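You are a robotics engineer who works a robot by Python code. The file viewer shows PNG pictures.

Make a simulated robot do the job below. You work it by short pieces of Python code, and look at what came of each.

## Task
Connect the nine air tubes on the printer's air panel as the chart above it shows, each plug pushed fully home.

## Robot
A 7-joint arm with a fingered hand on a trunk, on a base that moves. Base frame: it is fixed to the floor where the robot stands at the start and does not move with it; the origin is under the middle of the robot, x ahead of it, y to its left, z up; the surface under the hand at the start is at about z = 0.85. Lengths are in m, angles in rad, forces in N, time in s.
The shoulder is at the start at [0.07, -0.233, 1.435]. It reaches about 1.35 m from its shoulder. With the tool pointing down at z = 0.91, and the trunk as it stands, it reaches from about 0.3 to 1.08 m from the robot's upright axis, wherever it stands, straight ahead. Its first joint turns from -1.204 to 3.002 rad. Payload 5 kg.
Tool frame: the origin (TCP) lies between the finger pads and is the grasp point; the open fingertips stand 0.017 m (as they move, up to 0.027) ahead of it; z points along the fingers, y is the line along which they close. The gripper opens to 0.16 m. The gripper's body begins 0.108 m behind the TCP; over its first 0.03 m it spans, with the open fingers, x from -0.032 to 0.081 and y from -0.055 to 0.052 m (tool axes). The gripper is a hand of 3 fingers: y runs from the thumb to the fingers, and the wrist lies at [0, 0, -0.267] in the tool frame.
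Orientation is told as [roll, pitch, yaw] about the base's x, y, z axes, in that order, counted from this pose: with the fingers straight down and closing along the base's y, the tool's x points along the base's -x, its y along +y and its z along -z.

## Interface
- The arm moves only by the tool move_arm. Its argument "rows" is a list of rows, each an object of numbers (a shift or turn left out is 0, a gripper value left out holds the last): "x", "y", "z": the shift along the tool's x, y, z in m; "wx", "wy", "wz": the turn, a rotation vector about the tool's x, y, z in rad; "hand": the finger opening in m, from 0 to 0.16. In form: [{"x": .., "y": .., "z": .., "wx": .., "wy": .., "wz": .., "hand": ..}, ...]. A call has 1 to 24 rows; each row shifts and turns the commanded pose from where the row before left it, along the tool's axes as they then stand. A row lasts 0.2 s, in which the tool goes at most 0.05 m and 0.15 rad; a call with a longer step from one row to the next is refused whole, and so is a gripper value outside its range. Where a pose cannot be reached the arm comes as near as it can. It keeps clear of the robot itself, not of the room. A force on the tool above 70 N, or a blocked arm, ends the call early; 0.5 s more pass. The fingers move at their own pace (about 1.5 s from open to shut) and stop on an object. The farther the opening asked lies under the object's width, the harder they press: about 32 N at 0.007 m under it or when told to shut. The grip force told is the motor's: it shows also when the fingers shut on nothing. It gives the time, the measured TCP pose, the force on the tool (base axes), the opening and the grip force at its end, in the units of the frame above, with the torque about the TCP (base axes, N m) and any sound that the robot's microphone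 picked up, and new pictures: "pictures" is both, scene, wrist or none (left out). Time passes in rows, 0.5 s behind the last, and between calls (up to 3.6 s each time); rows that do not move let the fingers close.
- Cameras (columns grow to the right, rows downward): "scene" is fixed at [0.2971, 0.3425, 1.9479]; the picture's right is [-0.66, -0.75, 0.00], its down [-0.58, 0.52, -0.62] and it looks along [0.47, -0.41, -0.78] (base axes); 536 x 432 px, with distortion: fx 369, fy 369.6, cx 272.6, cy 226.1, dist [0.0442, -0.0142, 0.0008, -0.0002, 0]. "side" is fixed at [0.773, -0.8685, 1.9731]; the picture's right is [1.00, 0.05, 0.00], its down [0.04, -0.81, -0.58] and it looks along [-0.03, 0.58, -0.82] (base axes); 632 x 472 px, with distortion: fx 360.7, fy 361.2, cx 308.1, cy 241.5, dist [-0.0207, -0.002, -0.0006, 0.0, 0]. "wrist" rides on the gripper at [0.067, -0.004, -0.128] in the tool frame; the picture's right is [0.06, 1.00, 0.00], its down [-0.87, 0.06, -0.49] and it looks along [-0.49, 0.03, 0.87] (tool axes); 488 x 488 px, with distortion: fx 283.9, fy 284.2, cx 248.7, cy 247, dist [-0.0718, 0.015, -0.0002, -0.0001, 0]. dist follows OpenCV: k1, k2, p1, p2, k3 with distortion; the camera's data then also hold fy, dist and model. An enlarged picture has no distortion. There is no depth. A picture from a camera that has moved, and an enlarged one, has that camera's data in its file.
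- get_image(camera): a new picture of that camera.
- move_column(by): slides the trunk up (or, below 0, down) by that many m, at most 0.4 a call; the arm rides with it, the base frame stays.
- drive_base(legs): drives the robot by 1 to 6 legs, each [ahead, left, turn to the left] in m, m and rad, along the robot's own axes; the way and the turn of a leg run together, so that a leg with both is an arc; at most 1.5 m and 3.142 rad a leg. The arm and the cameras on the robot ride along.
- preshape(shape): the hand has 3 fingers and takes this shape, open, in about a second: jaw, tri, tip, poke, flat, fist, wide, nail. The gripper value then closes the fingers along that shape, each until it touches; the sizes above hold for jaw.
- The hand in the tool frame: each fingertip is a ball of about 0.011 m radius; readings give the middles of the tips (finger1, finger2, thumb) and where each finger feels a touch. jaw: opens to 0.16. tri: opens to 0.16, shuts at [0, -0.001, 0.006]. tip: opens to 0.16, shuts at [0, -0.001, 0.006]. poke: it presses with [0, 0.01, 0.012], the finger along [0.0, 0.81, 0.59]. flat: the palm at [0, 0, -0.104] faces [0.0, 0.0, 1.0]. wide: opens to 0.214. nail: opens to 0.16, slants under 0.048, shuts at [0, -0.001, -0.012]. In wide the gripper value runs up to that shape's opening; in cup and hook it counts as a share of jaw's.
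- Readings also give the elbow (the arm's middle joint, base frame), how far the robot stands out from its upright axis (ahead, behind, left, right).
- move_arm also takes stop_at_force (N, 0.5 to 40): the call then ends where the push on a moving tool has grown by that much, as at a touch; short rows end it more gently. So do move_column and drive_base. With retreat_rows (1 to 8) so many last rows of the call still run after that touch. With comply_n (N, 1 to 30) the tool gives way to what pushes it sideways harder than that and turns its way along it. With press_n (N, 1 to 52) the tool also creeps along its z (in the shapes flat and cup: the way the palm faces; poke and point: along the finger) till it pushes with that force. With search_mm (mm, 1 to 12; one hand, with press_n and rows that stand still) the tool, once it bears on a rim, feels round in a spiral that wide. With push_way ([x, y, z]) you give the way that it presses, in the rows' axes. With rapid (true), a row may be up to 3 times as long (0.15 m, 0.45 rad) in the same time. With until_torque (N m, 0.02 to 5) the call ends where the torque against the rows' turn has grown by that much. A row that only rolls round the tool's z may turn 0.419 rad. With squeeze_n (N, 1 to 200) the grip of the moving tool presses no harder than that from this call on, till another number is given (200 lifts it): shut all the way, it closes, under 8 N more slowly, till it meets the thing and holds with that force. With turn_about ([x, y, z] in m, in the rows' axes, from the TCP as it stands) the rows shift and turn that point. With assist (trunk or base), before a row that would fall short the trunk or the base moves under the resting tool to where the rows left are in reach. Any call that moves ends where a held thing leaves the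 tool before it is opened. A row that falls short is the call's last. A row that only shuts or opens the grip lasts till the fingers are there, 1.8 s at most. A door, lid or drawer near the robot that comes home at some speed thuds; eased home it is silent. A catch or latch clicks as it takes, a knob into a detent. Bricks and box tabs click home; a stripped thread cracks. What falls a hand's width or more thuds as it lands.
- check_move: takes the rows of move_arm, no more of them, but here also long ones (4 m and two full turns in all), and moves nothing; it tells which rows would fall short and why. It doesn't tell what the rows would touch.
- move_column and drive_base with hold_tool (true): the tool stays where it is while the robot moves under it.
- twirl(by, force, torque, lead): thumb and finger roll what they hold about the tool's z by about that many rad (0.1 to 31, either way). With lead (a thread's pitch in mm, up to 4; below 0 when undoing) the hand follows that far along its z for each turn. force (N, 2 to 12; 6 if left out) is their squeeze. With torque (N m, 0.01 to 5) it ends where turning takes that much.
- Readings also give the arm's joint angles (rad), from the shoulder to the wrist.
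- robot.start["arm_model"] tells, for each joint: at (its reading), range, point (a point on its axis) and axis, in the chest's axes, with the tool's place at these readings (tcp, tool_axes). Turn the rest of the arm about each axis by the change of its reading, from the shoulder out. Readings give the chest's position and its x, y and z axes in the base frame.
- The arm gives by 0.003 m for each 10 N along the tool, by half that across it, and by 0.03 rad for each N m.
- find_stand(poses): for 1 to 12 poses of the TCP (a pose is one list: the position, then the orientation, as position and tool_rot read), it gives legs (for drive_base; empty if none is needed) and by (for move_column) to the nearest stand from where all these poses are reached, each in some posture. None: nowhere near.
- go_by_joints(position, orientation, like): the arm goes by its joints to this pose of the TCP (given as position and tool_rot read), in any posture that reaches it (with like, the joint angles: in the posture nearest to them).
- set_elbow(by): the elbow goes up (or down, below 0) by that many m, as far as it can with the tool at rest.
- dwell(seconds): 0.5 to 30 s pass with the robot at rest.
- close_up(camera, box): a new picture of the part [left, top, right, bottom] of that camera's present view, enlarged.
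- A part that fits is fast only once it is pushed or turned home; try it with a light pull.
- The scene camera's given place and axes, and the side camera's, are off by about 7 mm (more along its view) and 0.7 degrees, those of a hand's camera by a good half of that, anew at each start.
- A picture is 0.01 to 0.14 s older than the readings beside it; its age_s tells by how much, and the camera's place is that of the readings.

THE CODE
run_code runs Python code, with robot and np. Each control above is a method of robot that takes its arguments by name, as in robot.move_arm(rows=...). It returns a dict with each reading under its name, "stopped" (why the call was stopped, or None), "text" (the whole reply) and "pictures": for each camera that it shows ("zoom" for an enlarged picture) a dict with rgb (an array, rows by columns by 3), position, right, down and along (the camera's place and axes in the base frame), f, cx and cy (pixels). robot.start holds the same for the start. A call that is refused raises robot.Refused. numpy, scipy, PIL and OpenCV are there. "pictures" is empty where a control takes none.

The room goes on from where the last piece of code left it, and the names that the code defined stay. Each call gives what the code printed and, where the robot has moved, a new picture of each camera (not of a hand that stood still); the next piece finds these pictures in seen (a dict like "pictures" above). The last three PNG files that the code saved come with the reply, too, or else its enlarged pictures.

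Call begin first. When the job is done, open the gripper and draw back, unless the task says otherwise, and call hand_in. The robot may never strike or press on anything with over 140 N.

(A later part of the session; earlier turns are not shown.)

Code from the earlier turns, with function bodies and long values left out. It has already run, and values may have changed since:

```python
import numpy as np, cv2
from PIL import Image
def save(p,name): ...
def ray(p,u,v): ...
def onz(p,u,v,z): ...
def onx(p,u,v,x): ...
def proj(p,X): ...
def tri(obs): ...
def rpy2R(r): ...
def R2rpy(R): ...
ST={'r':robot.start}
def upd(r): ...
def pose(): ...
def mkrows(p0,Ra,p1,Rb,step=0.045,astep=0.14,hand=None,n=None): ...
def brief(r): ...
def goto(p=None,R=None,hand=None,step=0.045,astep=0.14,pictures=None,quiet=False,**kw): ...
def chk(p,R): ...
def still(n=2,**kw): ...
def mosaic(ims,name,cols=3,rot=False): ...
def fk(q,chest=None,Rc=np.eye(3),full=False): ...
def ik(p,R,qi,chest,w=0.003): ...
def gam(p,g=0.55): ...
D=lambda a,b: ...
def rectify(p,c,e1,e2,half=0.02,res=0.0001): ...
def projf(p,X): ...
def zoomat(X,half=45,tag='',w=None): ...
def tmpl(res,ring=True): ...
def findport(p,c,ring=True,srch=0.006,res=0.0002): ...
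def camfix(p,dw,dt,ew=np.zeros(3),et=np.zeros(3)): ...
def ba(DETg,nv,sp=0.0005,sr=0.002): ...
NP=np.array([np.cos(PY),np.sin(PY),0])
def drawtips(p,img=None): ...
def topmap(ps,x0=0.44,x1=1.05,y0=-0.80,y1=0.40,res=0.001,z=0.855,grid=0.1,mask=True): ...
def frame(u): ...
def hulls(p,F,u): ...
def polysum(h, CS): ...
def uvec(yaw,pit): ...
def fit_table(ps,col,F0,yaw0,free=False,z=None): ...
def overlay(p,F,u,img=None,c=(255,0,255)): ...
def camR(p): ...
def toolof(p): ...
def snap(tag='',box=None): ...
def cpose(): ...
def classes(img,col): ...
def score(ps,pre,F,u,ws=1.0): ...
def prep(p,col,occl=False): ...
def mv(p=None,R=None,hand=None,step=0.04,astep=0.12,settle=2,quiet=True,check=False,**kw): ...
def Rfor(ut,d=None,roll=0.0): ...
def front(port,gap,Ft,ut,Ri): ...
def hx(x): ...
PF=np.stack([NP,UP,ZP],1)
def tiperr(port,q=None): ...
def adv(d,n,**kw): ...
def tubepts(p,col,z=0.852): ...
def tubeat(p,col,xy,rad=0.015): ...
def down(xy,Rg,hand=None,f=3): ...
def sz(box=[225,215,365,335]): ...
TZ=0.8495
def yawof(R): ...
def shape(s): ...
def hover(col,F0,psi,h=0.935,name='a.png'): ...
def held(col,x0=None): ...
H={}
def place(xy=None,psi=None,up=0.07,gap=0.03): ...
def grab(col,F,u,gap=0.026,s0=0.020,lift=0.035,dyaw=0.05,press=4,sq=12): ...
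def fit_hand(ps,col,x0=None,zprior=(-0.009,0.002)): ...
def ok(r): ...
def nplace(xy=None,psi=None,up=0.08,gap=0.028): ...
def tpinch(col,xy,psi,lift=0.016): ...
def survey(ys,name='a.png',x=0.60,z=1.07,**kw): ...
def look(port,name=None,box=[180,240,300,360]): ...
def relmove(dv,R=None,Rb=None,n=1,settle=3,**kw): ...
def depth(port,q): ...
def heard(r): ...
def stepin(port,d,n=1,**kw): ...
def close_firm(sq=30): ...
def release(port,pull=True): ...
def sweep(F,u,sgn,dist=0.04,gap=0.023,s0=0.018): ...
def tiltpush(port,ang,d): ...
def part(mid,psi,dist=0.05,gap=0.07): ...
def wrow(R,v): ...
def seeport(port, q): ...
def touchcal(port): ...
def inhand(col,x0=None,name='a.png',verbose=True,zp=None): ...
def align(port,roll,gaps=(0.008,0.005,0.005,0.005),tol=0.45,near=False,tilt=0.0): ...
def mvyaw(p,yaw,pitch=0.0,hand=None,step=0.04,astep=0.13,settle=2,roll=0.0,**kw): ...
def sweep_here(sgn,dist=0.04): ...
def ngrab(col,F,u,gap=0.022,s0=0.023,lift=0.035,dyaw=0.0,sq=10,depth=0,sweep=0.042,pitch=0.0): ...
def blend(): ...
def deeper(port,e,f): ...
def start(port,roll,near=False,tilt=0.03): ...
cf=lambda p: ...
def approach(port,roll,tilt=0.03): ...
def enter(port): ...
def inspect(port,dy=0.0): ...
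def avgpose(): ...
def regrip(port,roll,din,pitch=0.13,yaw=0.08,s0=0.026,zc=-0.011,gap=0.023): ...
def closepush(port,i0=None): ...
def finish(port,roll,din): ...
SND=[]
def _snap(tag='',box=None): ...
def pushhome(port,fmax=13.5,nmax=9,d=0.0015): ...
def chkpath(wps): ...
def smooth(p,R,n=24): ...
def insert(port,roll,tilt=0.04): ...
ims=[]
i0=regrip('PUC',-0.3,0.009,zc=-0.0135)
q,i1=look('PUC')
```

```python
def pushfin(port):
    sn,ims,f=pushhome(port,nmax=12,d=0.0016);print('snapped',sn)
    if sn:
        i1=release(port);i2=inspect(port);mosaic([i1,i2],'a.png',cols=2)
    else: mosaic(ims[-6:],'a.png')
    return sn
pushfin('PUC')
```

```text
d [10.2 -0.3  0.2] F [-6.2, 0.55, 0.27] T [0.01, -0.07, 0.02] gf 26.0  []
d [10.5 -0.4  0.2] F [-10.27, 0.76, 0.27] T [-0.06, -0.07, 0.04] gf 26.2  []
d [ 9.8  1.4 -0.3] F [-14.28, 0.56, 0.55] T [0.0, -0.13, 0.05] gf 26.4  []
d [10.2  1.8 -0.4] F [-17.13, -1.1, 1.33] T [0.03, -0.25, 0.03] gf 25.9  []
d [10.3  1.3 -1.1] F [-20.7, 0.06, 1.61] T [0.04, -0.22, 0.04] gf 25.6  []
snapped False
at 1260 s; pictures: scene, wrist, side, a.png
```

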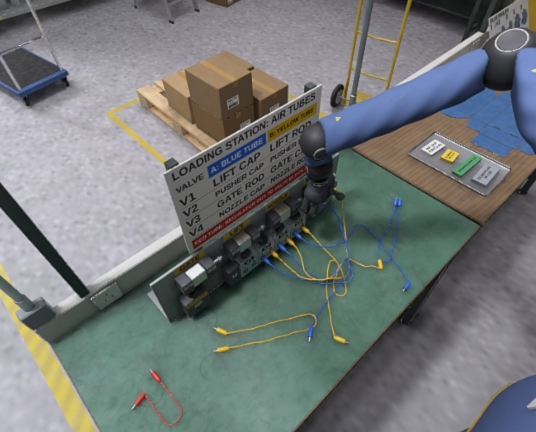

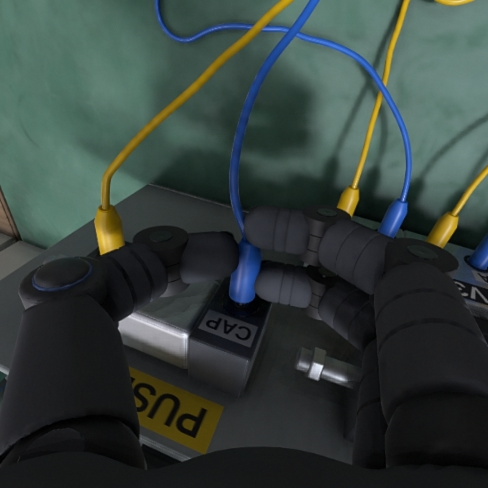

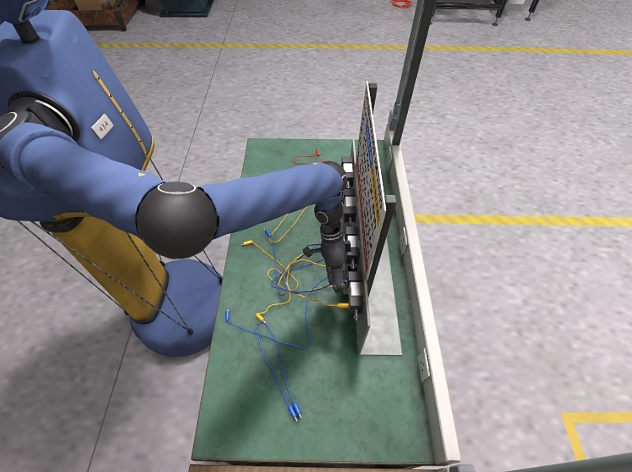

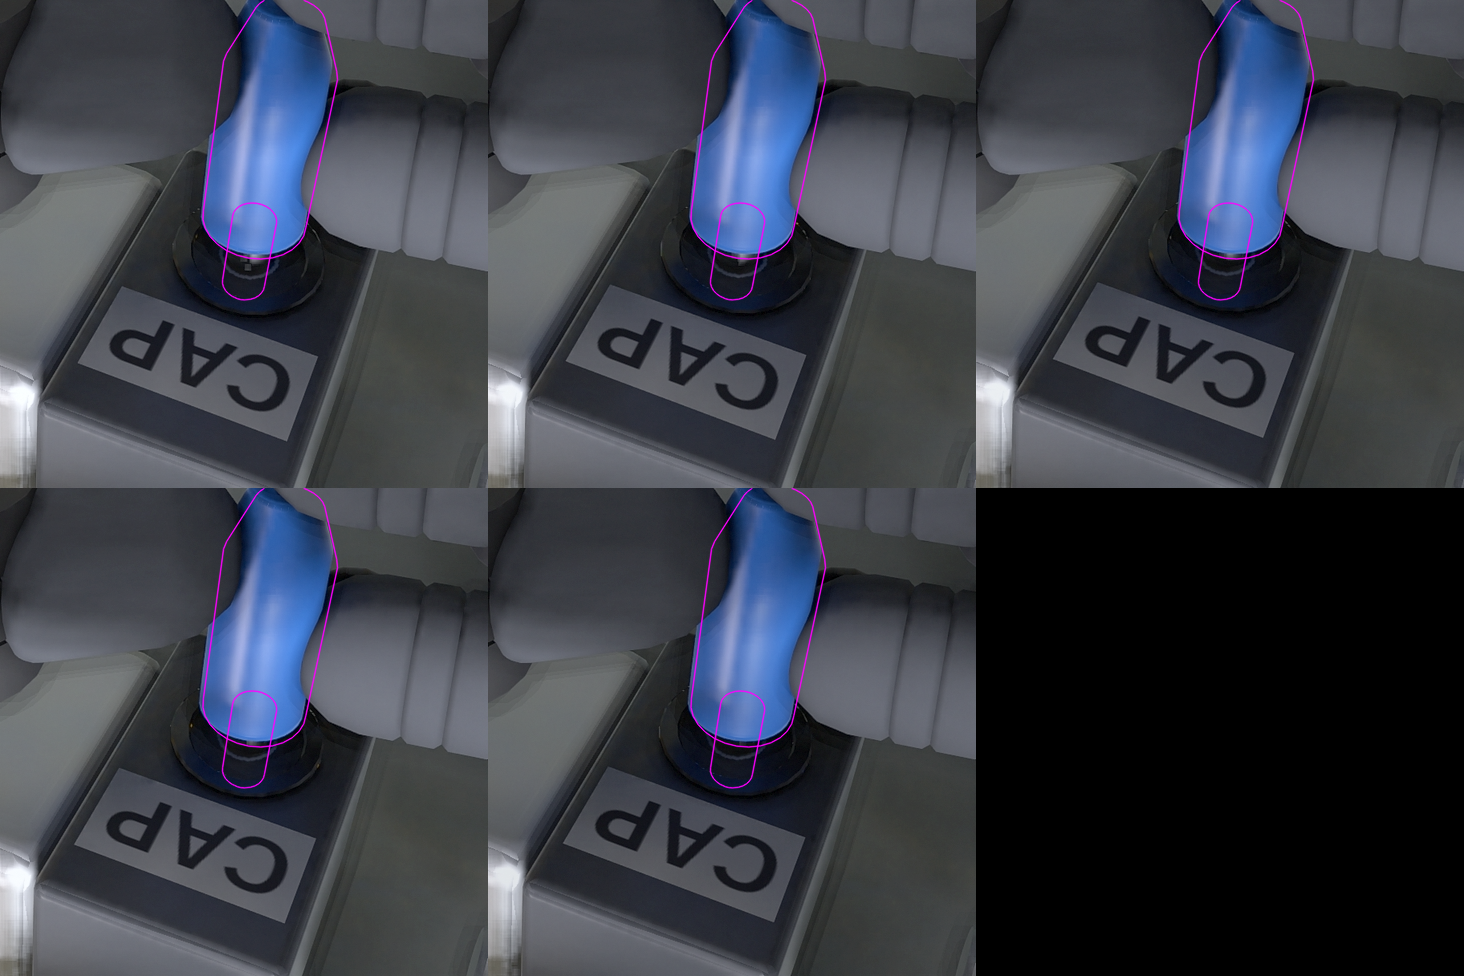

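```python
def wig(port,dv):
    n0=len(SND);r=relmove(PF@np.array(dv),n=1,settle=3);q,img=look(port);e=depth(port,q)
    print('wig',e.round(1),r.get('mean force'),r['wrist_torque'],r['grip_force'],heard(r));return (heard(r) or len(SND)>n0),img
ims=[]
for dv in [[0,-0.0003,0.0015],[0,0,0.001],[0.001,0,0]]:
    sn,img=wig('PUC',dv);ims.append(img)
    if sn: break
mosaic(ims,'a.png')
```

```text
wig [10.5  1.2 -1.1] [-20.79, -0.21, 1.44] [0.02, -0.23, 0.06] 26.0 []
wig [12.6  0.9  0.2] [-16.44, -0.13, -0.69] [0.04, -0.11, 0.01] 26.3 []
wig [15.4  0.3  1. ] [-11.45, 1.27, -1.59] [-0.03, -0.04, 0.03] 26.1 ['heard: snap']
at 1262 s; pictures: scene, wrist, side, a.png
```

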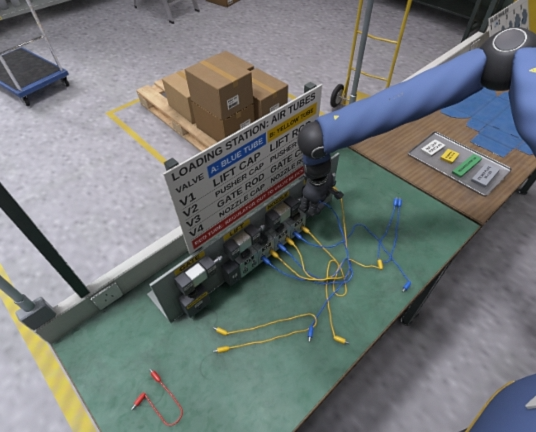

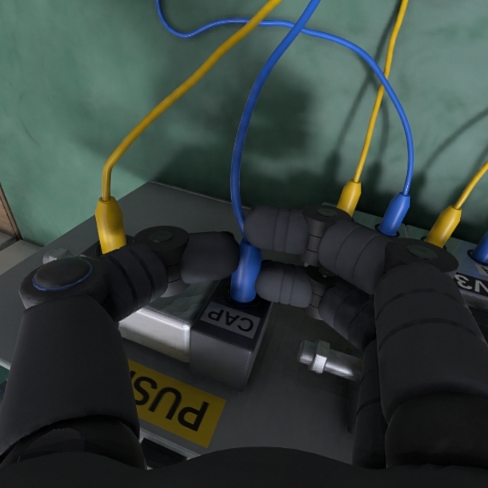

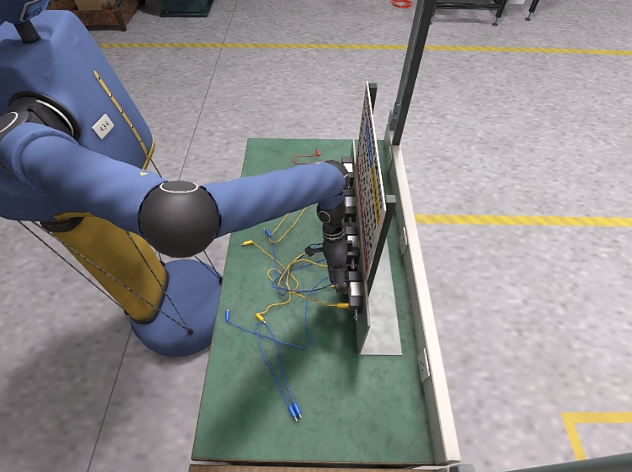

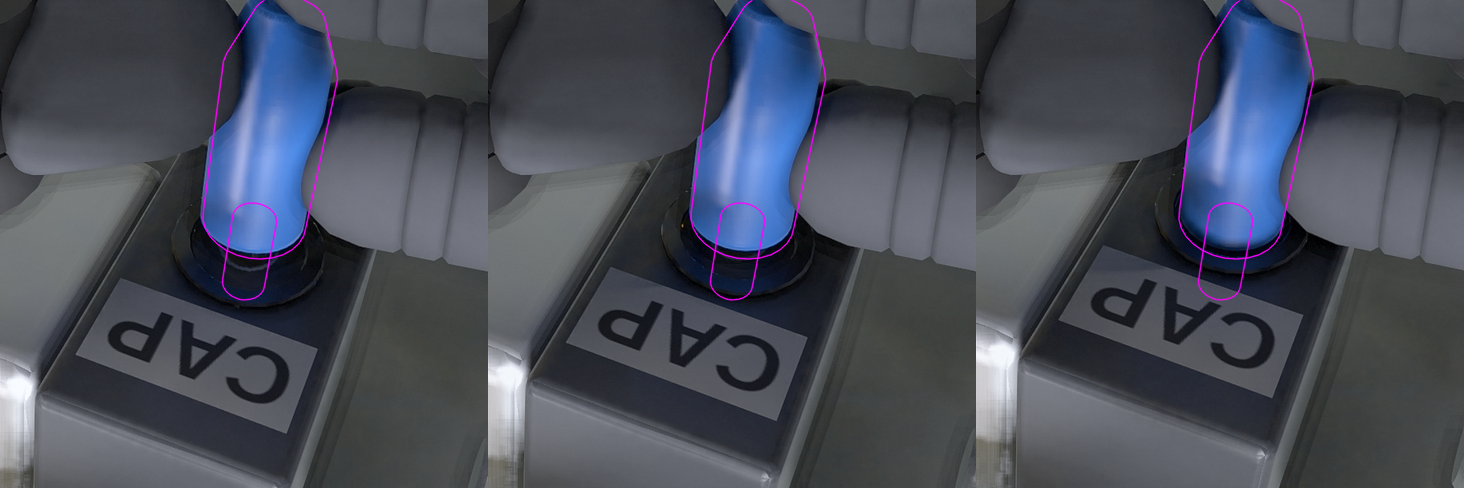

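```python
r,img,e,f=stepin('PUC',0.0015)
i1=release('PUC');i2=inspect('PUC');mosaic([i1,i2],'a.png',cols=2)
def pushhome(port,fmax=13.5,nmax=14,d=0.0015):
    ims=[];snapped=False;after=0;n0=len(SND);lat=np.zeros(3);f=0;nw=0
    for k in range(nmax):
        ax=d if (f<17 or snapped) else (0.0007 if f<22 else 0.0)
        r=relmove(NP*ax+lat,n=1,settle=3);q,img=look(port);e=depth(port,q);ims.append(img)
        Fm=np.array(r.get('mean force') or r['force']);fp=PF.T@Fm;f=-fp[0]
        print('d',e.round(1),'F',fp.round(1),'T',r['wrist_torque'],'gf',r['grip_force'],(r['stopped'] or '')[:18],heard(r))
        if snapped: after+=1
        if heard(r) or len(SND)>n0: snapped=True
        lat=np.zeros(3)
        if f>8 and not snapped:
            lat=PF@np.array([0,np.clip(fp[1]*0.0004,-0.0008,0.0008),np.clip((fp[2]+0.6)*0.0006,-0.0012,0.0012)])
        if snapped and ((f>fmax and after>=1) or f>19 or after>=3): break
        if f>22: nw+=1
        if nw>2 or f>27 or abs(r['wrist_torque'][1])>0.5 or (e[0]>17.5 and not snapped): break
    return snapped,ims,f
def finish(port,roll,din):
    relmove(-NP*0.0007,settle=1);zc=-0.012
    for k in range(3):
        i0=regrip(port,roll,min(din,0.009),zc=zc);close_firm(26);r=ST['r']
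        if r['grip_force']>12: break
        zc-=0.0015
    sn,ims,f=pushhome(port,d=0.0016);print('snapped',sn)
    if sn:
        i1=release(port);i2=inspect(port);mosaic([i0,i1,i2],'a.png')
    else: mosaic([i0]+ims[-5:],'a.png')
    return sn
```

```text
d [15.8  0.1  1.4] F [-13.53, 3.19, -1.84] T [-0.05, -0.06, 0.11] gf 25.8  []
d [14.8  0.8 -0.1] F [-1.37, 3.04, -2.68] T [-0.04, 0.1, 0.07] gf 26.1  []
d [14.5  1.  -0.2] F [6.06, 2.62, -2.15] T [-0.05, 0.14, 0.04] gf 26.3  []
at 1272 s; pictures: scene, wrist, side, a.png
```

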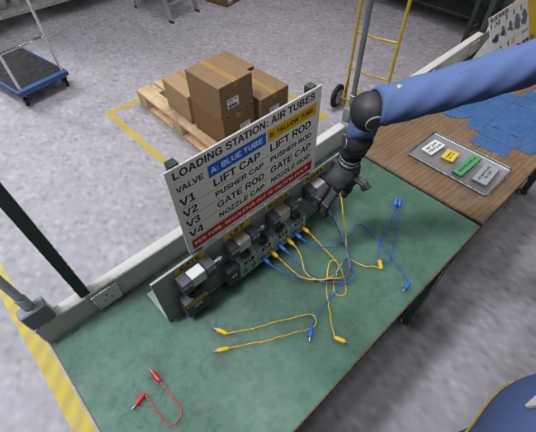

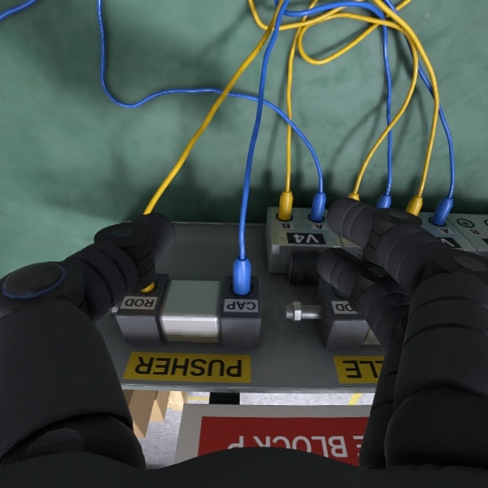

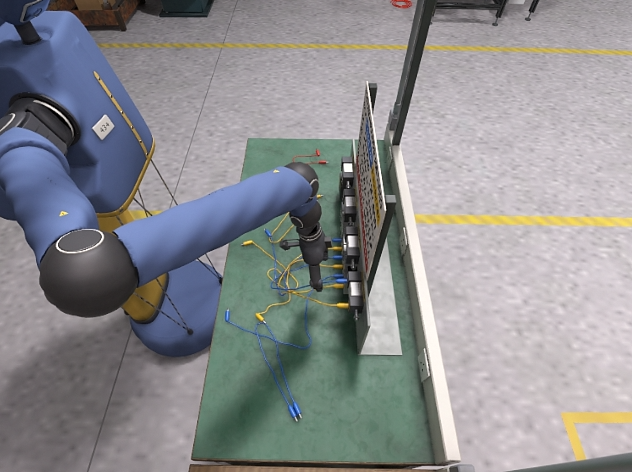

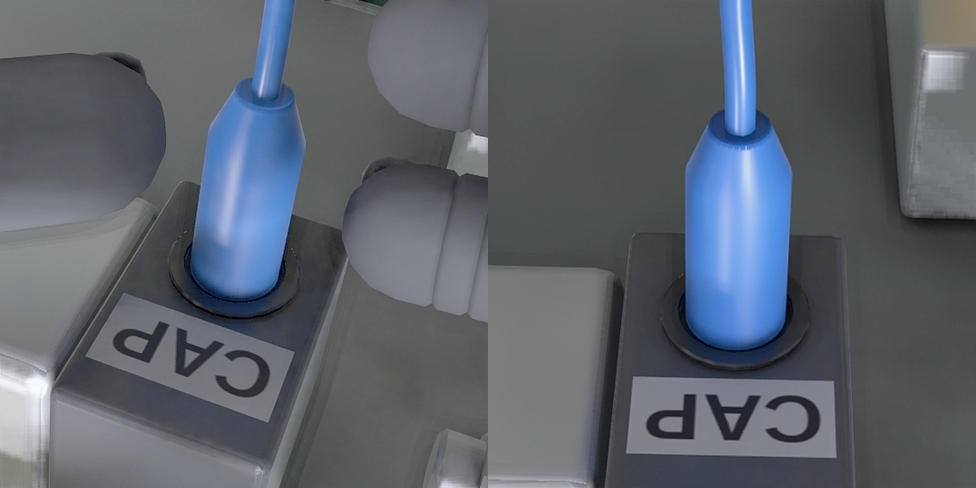

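```python
ok(mvyaw([0.72,-0.324,1.13],0,pitch=0.0,hand=0.16,settle=0))
ms=survey([-0.5,-0.25,0.0],'b.png',y0=-0.8,y1=0.3,z=1.12,x=0.58)
```

```text
at 1281 s; pictures: scene, wrist, side, b.png
```

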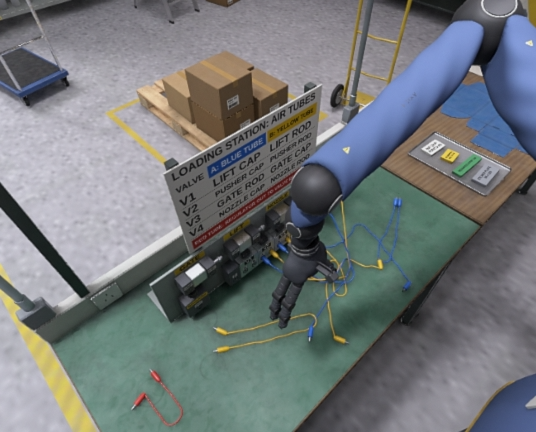

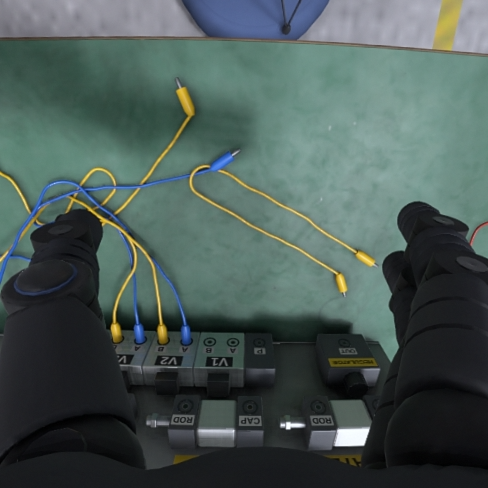

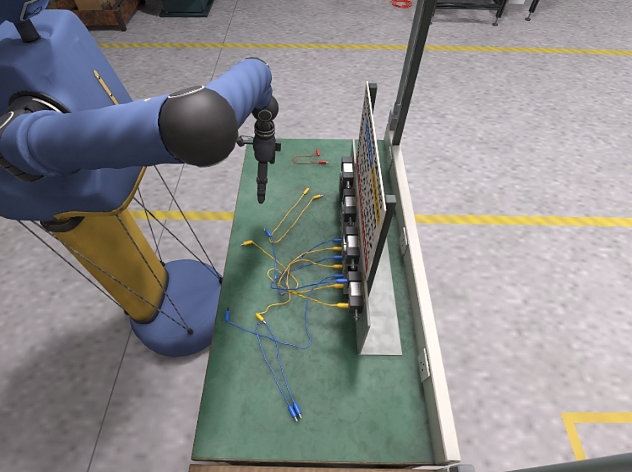

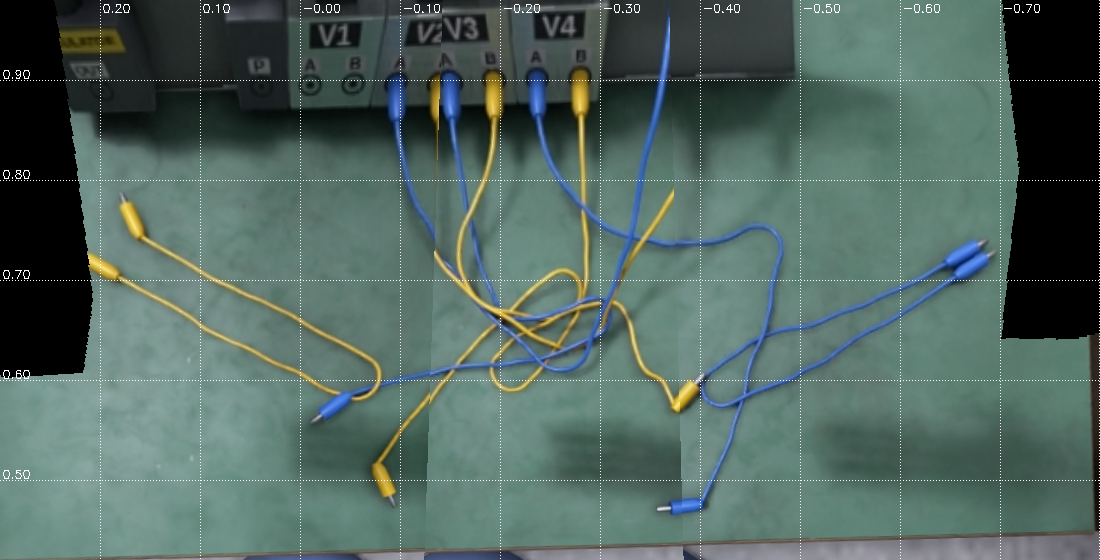

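```python
F,u,s,img=hover('y',[0.595,-0.395],-0.85,h=0.93)
```

```text
plug [ 0.5977 -0.3937  0.8565] psi -0.731 score 332
at 1284 s; pictures: scene, wrist, side, a.png
```

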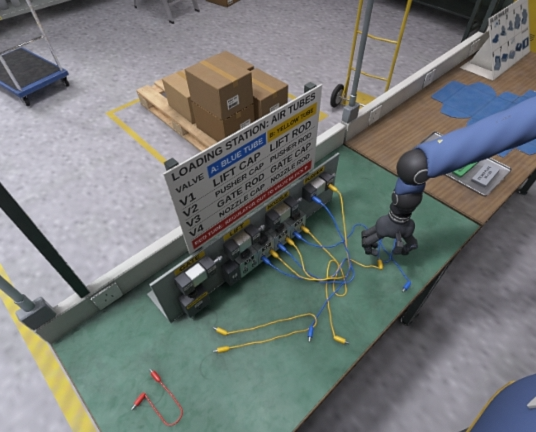

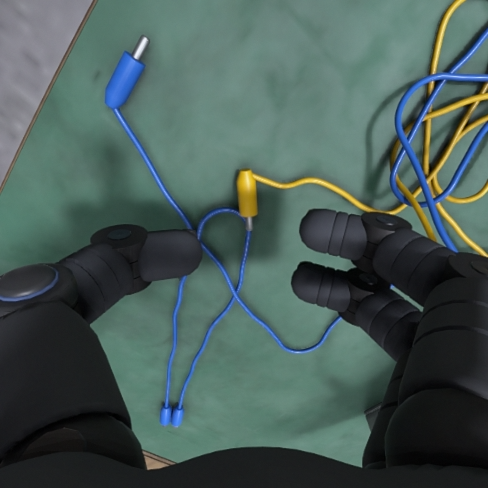

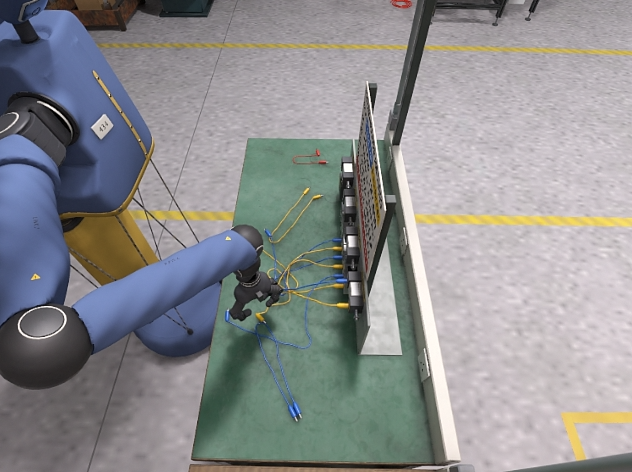

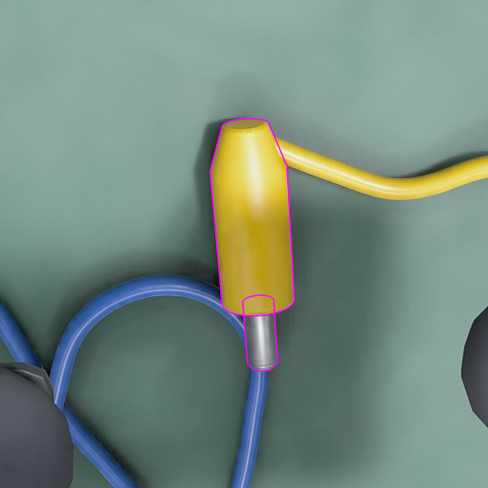

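```python
def nudge(xy,yaw,dvs,hand=0.004):
    mvyaw([xy[0],xy[1],0.90],yaw,hand=hand,step=0.02,settle=2)
    mv([xy[0],xy[1],0.868],step=0.01,settle=1)
    r=upd(robot.move_arm(rows=[{'z':0.002}]*14,stop_at_force=2));print('down',cpose()[0],r['force'],r.get('touch'))
    upd(robot.move_arm(rows=[{'z':-0.001}]));R=cpose()[1]
    for dv in dvs:
        n=int(np.ceil(np.linalg.norm(dv)/0.005))
        r=upd(robot.move_arm(rows=[wrow(rpy2R([0,0,yaw]),[dv[0]/n,dv[1]/n,0])]*n,stop_at_force=6));print(cpose()[0],r['force'],r['stopped'])
    img=snap('n')
    d=np.array([dv[0],dv[1],0])/np.linalg.norm(dv)
    relmove(-d*0.004,settle=0);relmove([0,0,0.06],n=4,settle=1);return img
psi=np.arctan2(u[1],u[0]);v=np.array([-u[1],u[0],0]);c=F+0.018*u+0.038*v
im=nudge(c,psi,[-0.085*u[:2]])
Image.fromarray(im['rgb']).save('a.png')
```

```text
down [ 0.6339 -0.3782  0.8501] [0.2, 0.1, 0.5] None
[ 0.5734 -0.3224  0.8517] [0.7, 0.3, 1.4] None
at 1296 s; pictures: scene, wrist, side, a.png
```

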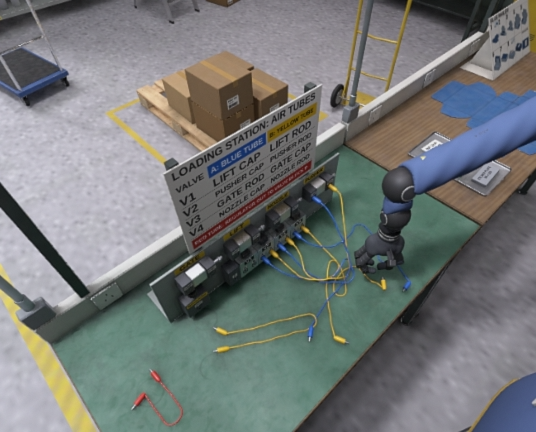

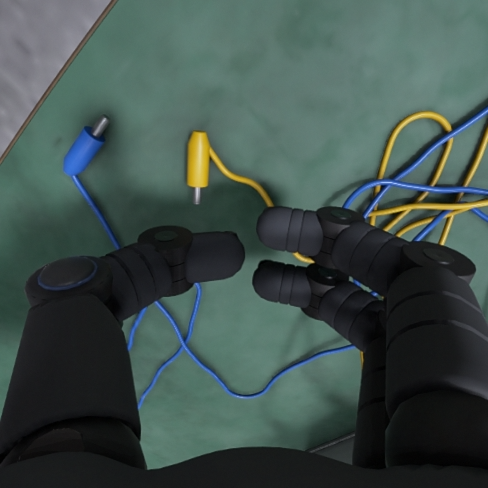

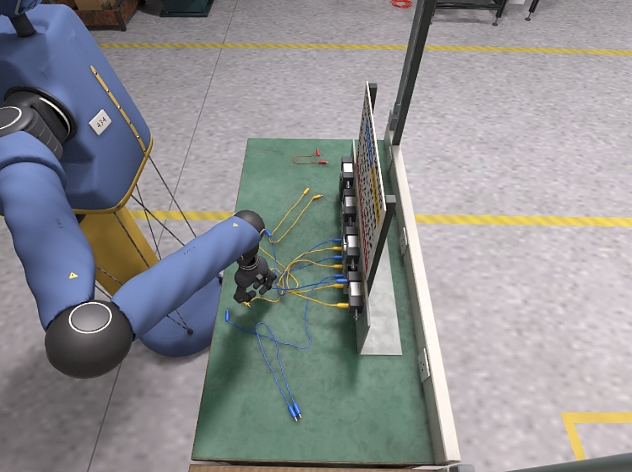

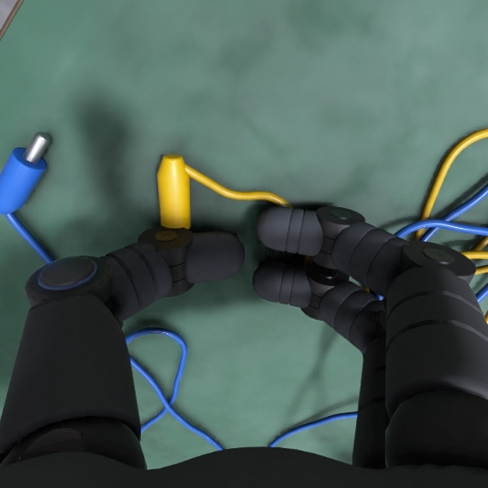

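```python
w=seen['wrist'];F0=onz(w,197,187,0.8565);print(F0)
F,u,s,img=hover('y',F0,-0.72,h=0.93)
```

```text
[ 0.5439 -0.3457  0.8565]
plug [ 0.5393 -0.3412  0.8565] psi -0.797 score 342
at 1298 s; pictures: scene, wrist, side, a.png
```

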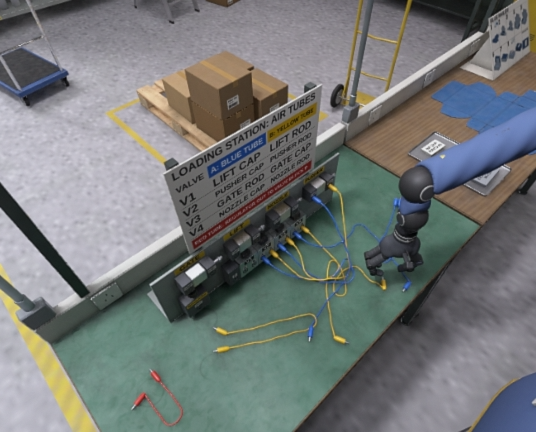

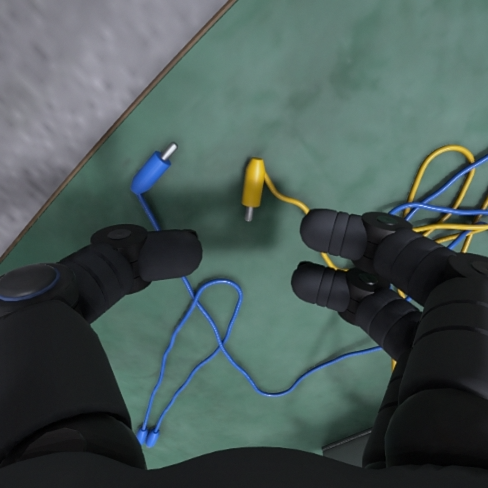

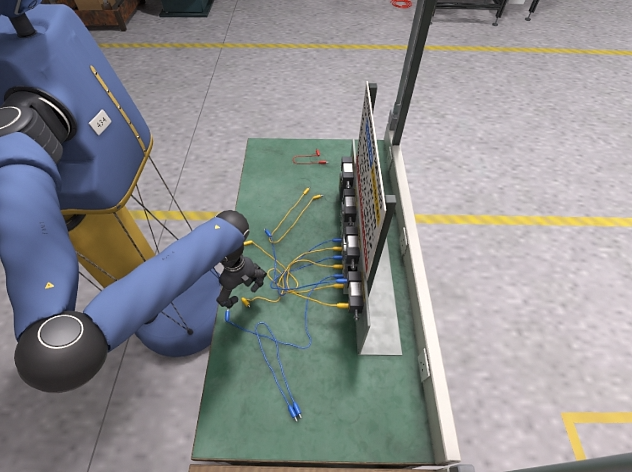

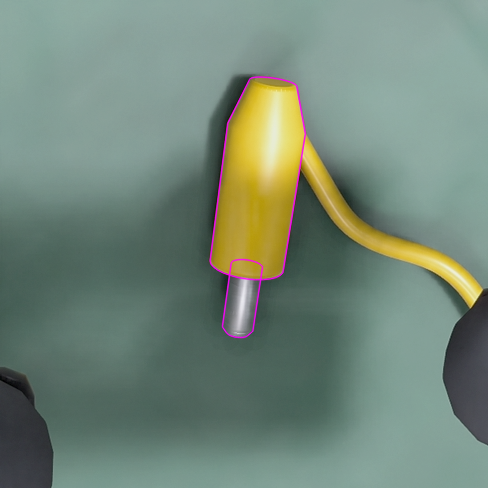

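```python
psi=np.arctan2(u[1],u[0]);v=np.array([-u[1],u[0],0]);mid=F+0.005*u+0.020*v
im=part(mid,psi-0.4,dist=0.038)
shape('nail')
mvyaw([0.52,-0.33,0.95],0,hand=0.06,settle=2)
w=snap('w');Image.fromarray(w['rgb']).save('a.png')
```

```text
t 1306.2 p [0.602, -0.3139, 0.8745] rot [0.098, -0.002, -1.2] F [0.4, 0.3, 1.0] gap 0.0698 gf 0.1 stop None
None
t 1308.4 p [0.5665, -0.329, 0.8734] rot [0.096, -0.002, -1.2] F [0.7, -0.2, 0.2] gap 0.0698 gf 0.0 stop None
at 1313 s; pictures: scene, wrist, side, a.png
```

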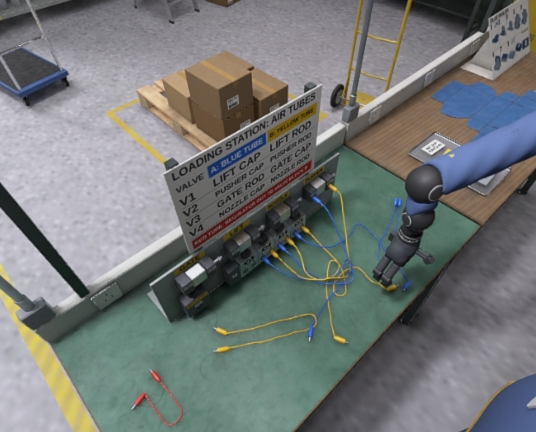

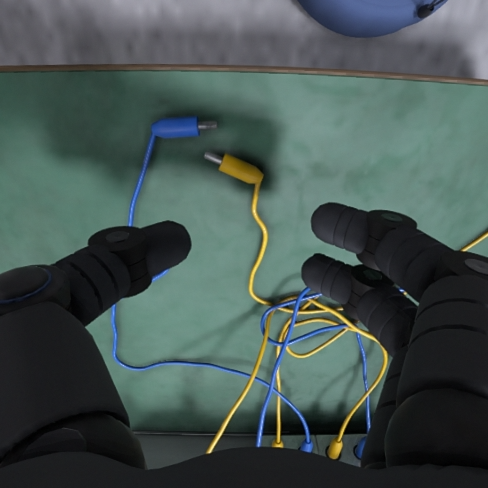

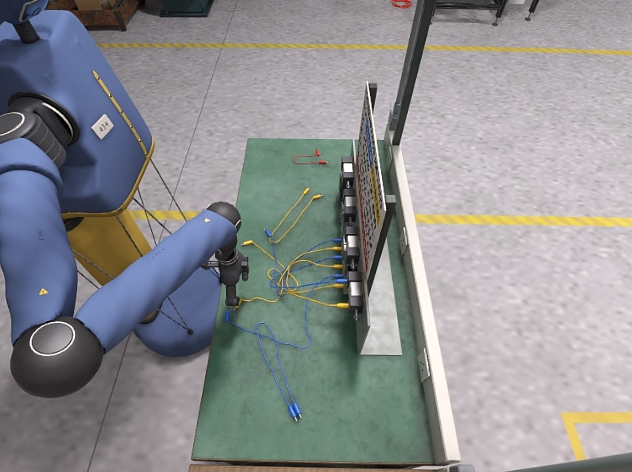

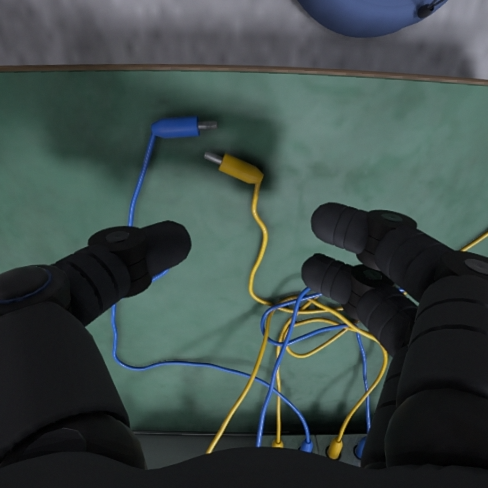

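```python
def ngrab0(F,u,gap=0.022,s0=0.021,lift=0.035,dyaw=0.0,sq=9):
    psi=np.arctan2(u[1],u[0]);Rg=rpy2R([0,0,psi+dyaw]);g=F-s0*u-Rg@np.array([0,0.0005,-0.008])
    ok(mvyaw([g[0],g[1],0.885],psi+dyaw,hand=gap,step=0.02,settle=2))
    mv([g[0],g[1],0.868],Rg,step=0.01,settle=1)
    upd(robot.move_arm(rows=[wrow(Rg,[0,0,-0.002])]*12,stop_at_force=3))
    r=upd(robot.move_arm(rows=[{'x':0}]*4,press_n=3.5));pz_=cpose()[0]
    print('down',pz_,(pz_-g)[:2],r['force'],r.get('touch'))
    for k in range(2):
        ea=(pz_-g)[:2]@u[:2]
        if abs(ea)<0.0013 or pz_[2]>0.8535: break
        upd(robot.move_arm(rows=[wrow(Rg,[0,0,0.002]),wrow(Rg,-ea*u*0.8),{'x':0},wrow(Rg,[0,0,-0.002])]))
        r=upd(robot.move_arm(rows=[{'x':0}]*3,press_n=3.5));pz_=cpose()[0];print('  again',pz_,(pz_-g)[:2])
    if pz_[2]>0.8535: raise RuntimeError('not down')
    r=upd(robot.move_arm(rows=[{'hand':0.0}]+[{'x':0}]*3,squeeze_n=5,press_n=3.5))
    r=ok(upd(robot.move_arm(rows=[wrow(Rg,[0,0,0.004])]*3)))
    r=ok(upd(robot.move_arm(rows=[{'hand':0.0}]+[{'x':0}]*1+[wrow(Rg,[0,0,0.008])]*int(round((lift-0.012)/0.008))+[{'x':0}]*2,squeeze_n=sq)))
    print('gf',r['grip_force'],'tips',r['fingertips'],'touch',r.get('touch'),r['stopped'])
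def rhover(col,F0,psi,h=0.92):
    u=uvec(psi,0);F0=np.array([F0[0],F0[1],TZ+0.007]);g=F0-0.02*u
    mvyaw([g[0],g[1],max(h,min(cpose()[0][2],0.99))],psi+np.pi,hand=0.045,settle=0)
    mvyaw([g[0],g[1],h],psi+np.pi,hand=0.045,settle=3)
    z=zoomat(F0-0.01*u,60);F,u,s=fit_table([z],col,F0,psi)
    print('plug',F,'psi %.3f score %.0f'%(np.arctan2(u[1],u[0]),s));return F,u,s,overlay(z,F,u)
def rgrab(F,u,s=0.016,lift=0.02):
    ngrab0(F-0.034*u,-u,s0=0.034-s,lift=lift);H.update(Ft=np.array([s,0,-0.008]),ut=np.array([1.,0,0]));return gam(snap('r',[190,190,305,305]),0.8)
F0=onz(w,222,162,0.8565);F1=onz(w,262,178,0.8565);psi=np.arctan2(*(F0-F1)[1::-1]);print(F0,psi)
F,u,s,img=rhover('y',F0,psi)
if s>250:
    i2=rgrab(F,u);mosaic([img,i2],'a.png',cols=2)
else: mosaic([img],'a.png',cols=1)
```

```text
[ 0.4997 -0.3506  0.8565] -1.906234365255676
plug [ 0.4983 -0.3516  0.8565] psi -1.950 score 301
down [ 0.5061 -0.3351  0.8481] [0.0014 0.0018] [0.3, 0.9, 0.8] [[0.0179, 0.0181, -0.0005], [-0.0114, 0.0169, -0.0008], [0.0, -0.022, -0.0009]]
  again [ 0.5048 -0.3371  0.8484] [ 0.0002 -0.0001]
gf 8.2 tips [[0.0151, 0.0129, -0.0119], [-0.0147, 0.0128, -0.0115], [0.0, -0.0174, -0.0119]] touch [[0.0149, 0.005, -0.0112], [-0.0118, 0.0042, -0.0094], [-0.0003, -0.0086, -0.0088]] None
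at 1328 s; pictures: scene, wrist, side, a.png
```

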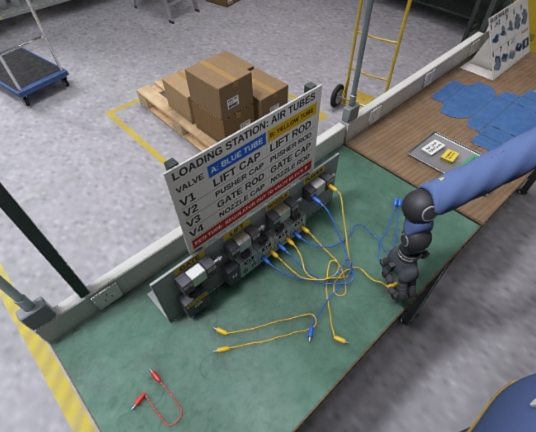

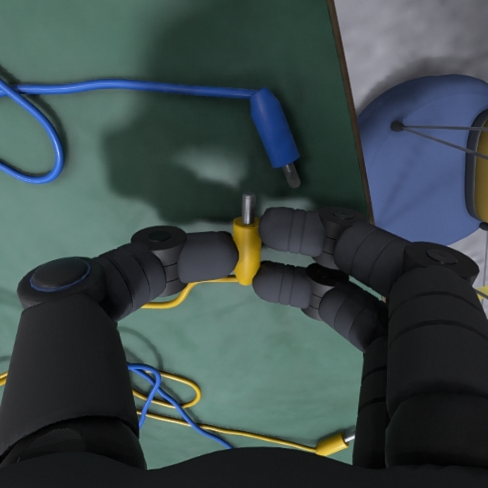

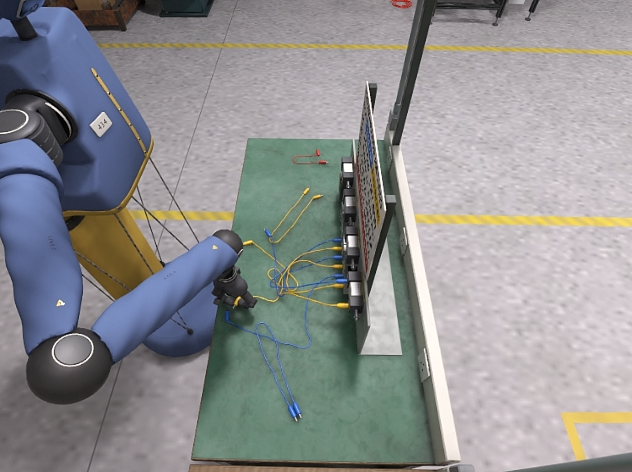

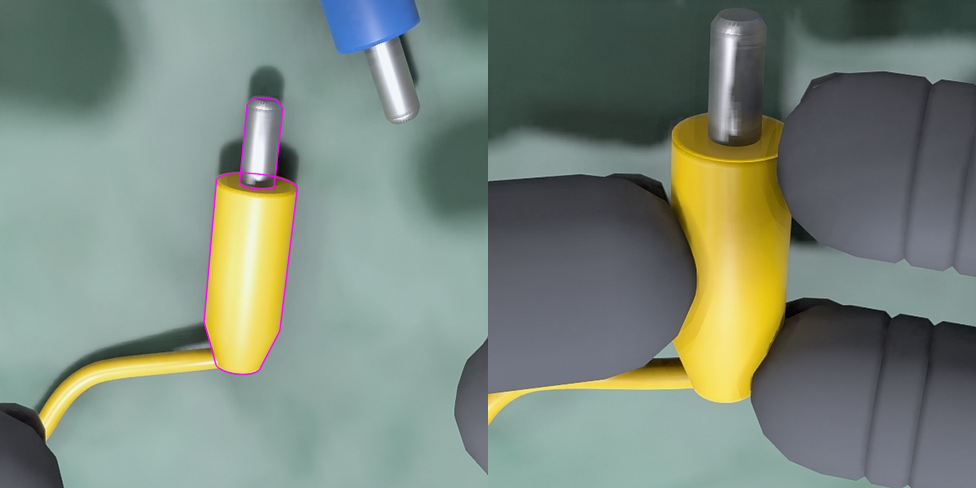

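```python
Fw,psi=nplace([0.508,-0.275],psi=-0.55)
F,u,s,img=hover('y',Fw,psi,h=0.92)
```

```text
placed [ 0.5096 -0.2746  0.8493] [ 0.496  -0.2662  0.8574] 2.596405587358353
plug [ 0.4946 -0.269   0.8565] psi 2.616 score 383
at 1345 s; pictures: scene, wrist, side, a.png
```

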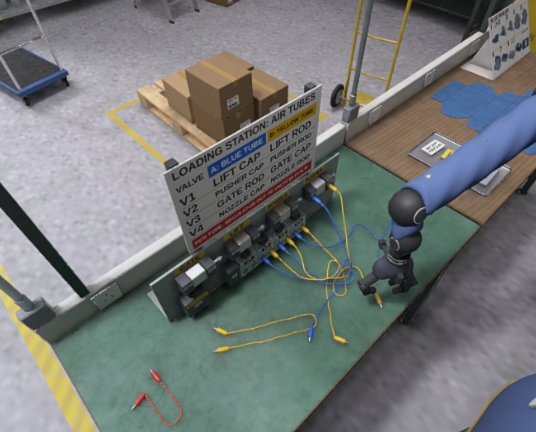

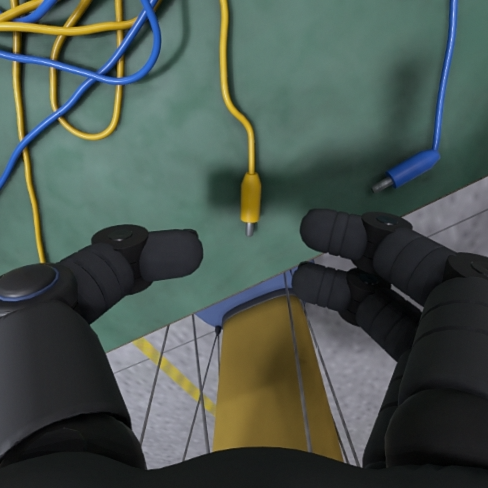

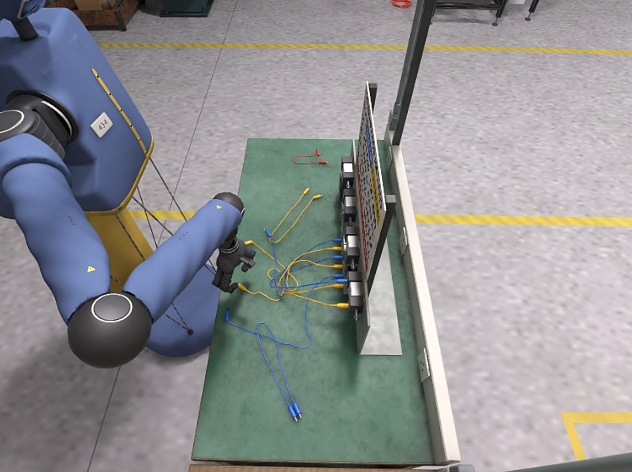

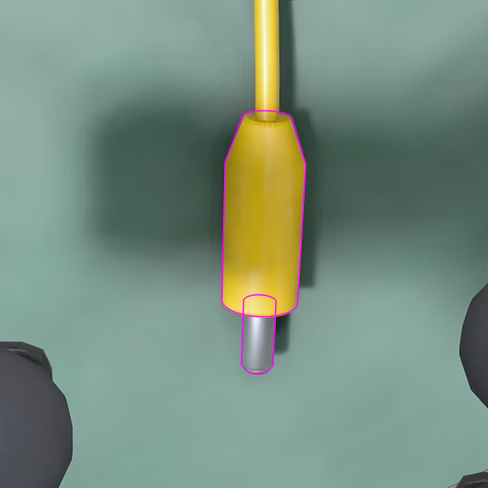

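```python
ngrab0(F,u,s0=0.0218,sq=9);img2=held('y')
if -0.0255<H['Ft'][0]<-0.0198 and abs(H['x'][4])<5:
    r=ok(mvyaw([0.55,-0.26,0.98],1.6,step=0.02,astep=0.1,settle=0));print(r['force'])
    r=ok(mvyaw([0.62,-0.24,1.02],0.0,step=0.02,astep=0.1,settle=1));print(r['force'])
    img=approach('NOR',-0.3)
    mosaic([img2,img],'a.png',cols=2)
else: mosaic([img2],'a.png',cols=1)
```

```text
down [ 0.5134 -0.2802  0.8474] [-0.0003 -0.0007] [0.1, 1.2, 2.7] [[0.0173, 0.0188, -0.0008], None, [-0.0003, -0.0228, -0.0019]]
gf 8.6 tips [[0.015, 0.0121, -0.0121], [-0.0148, 0.0125, -0.0116], [-0.0005, -0.0162, -0.014]] touch [[0.0101, 0.0041, -0.0095], [-0.0139, 0.0045, -0.0101], [-0.0017, -0.007, -0.011]] None
inhand F [-0.0228 -0.0036 -0.0081] yaw 0.167 pitch 0.005 tip [-0.0366 -0.0059 -0.008 ] score 584 touchz [-0.0095, -0.0101, -0.011]
[-0.4, -1.1, -0.1]
[-0.4, 1.0, -0.9]
[1.908, 0.527, -2.211, 2.054, -1.326, -0.035, 1.264] [0.5512, -0.4899, 1.5737]
inhand F [-0.0226 -0.0039 -0.0087] yaw 0.177 pitch -0.023 tip [-0.0364 -0.0063 -0.0091] score 576 touchz [-0.0095, -0.0111, -0.0095]
blend dz -0.6
at 1363 s; pictures: scene, wrist, side, a.png
```

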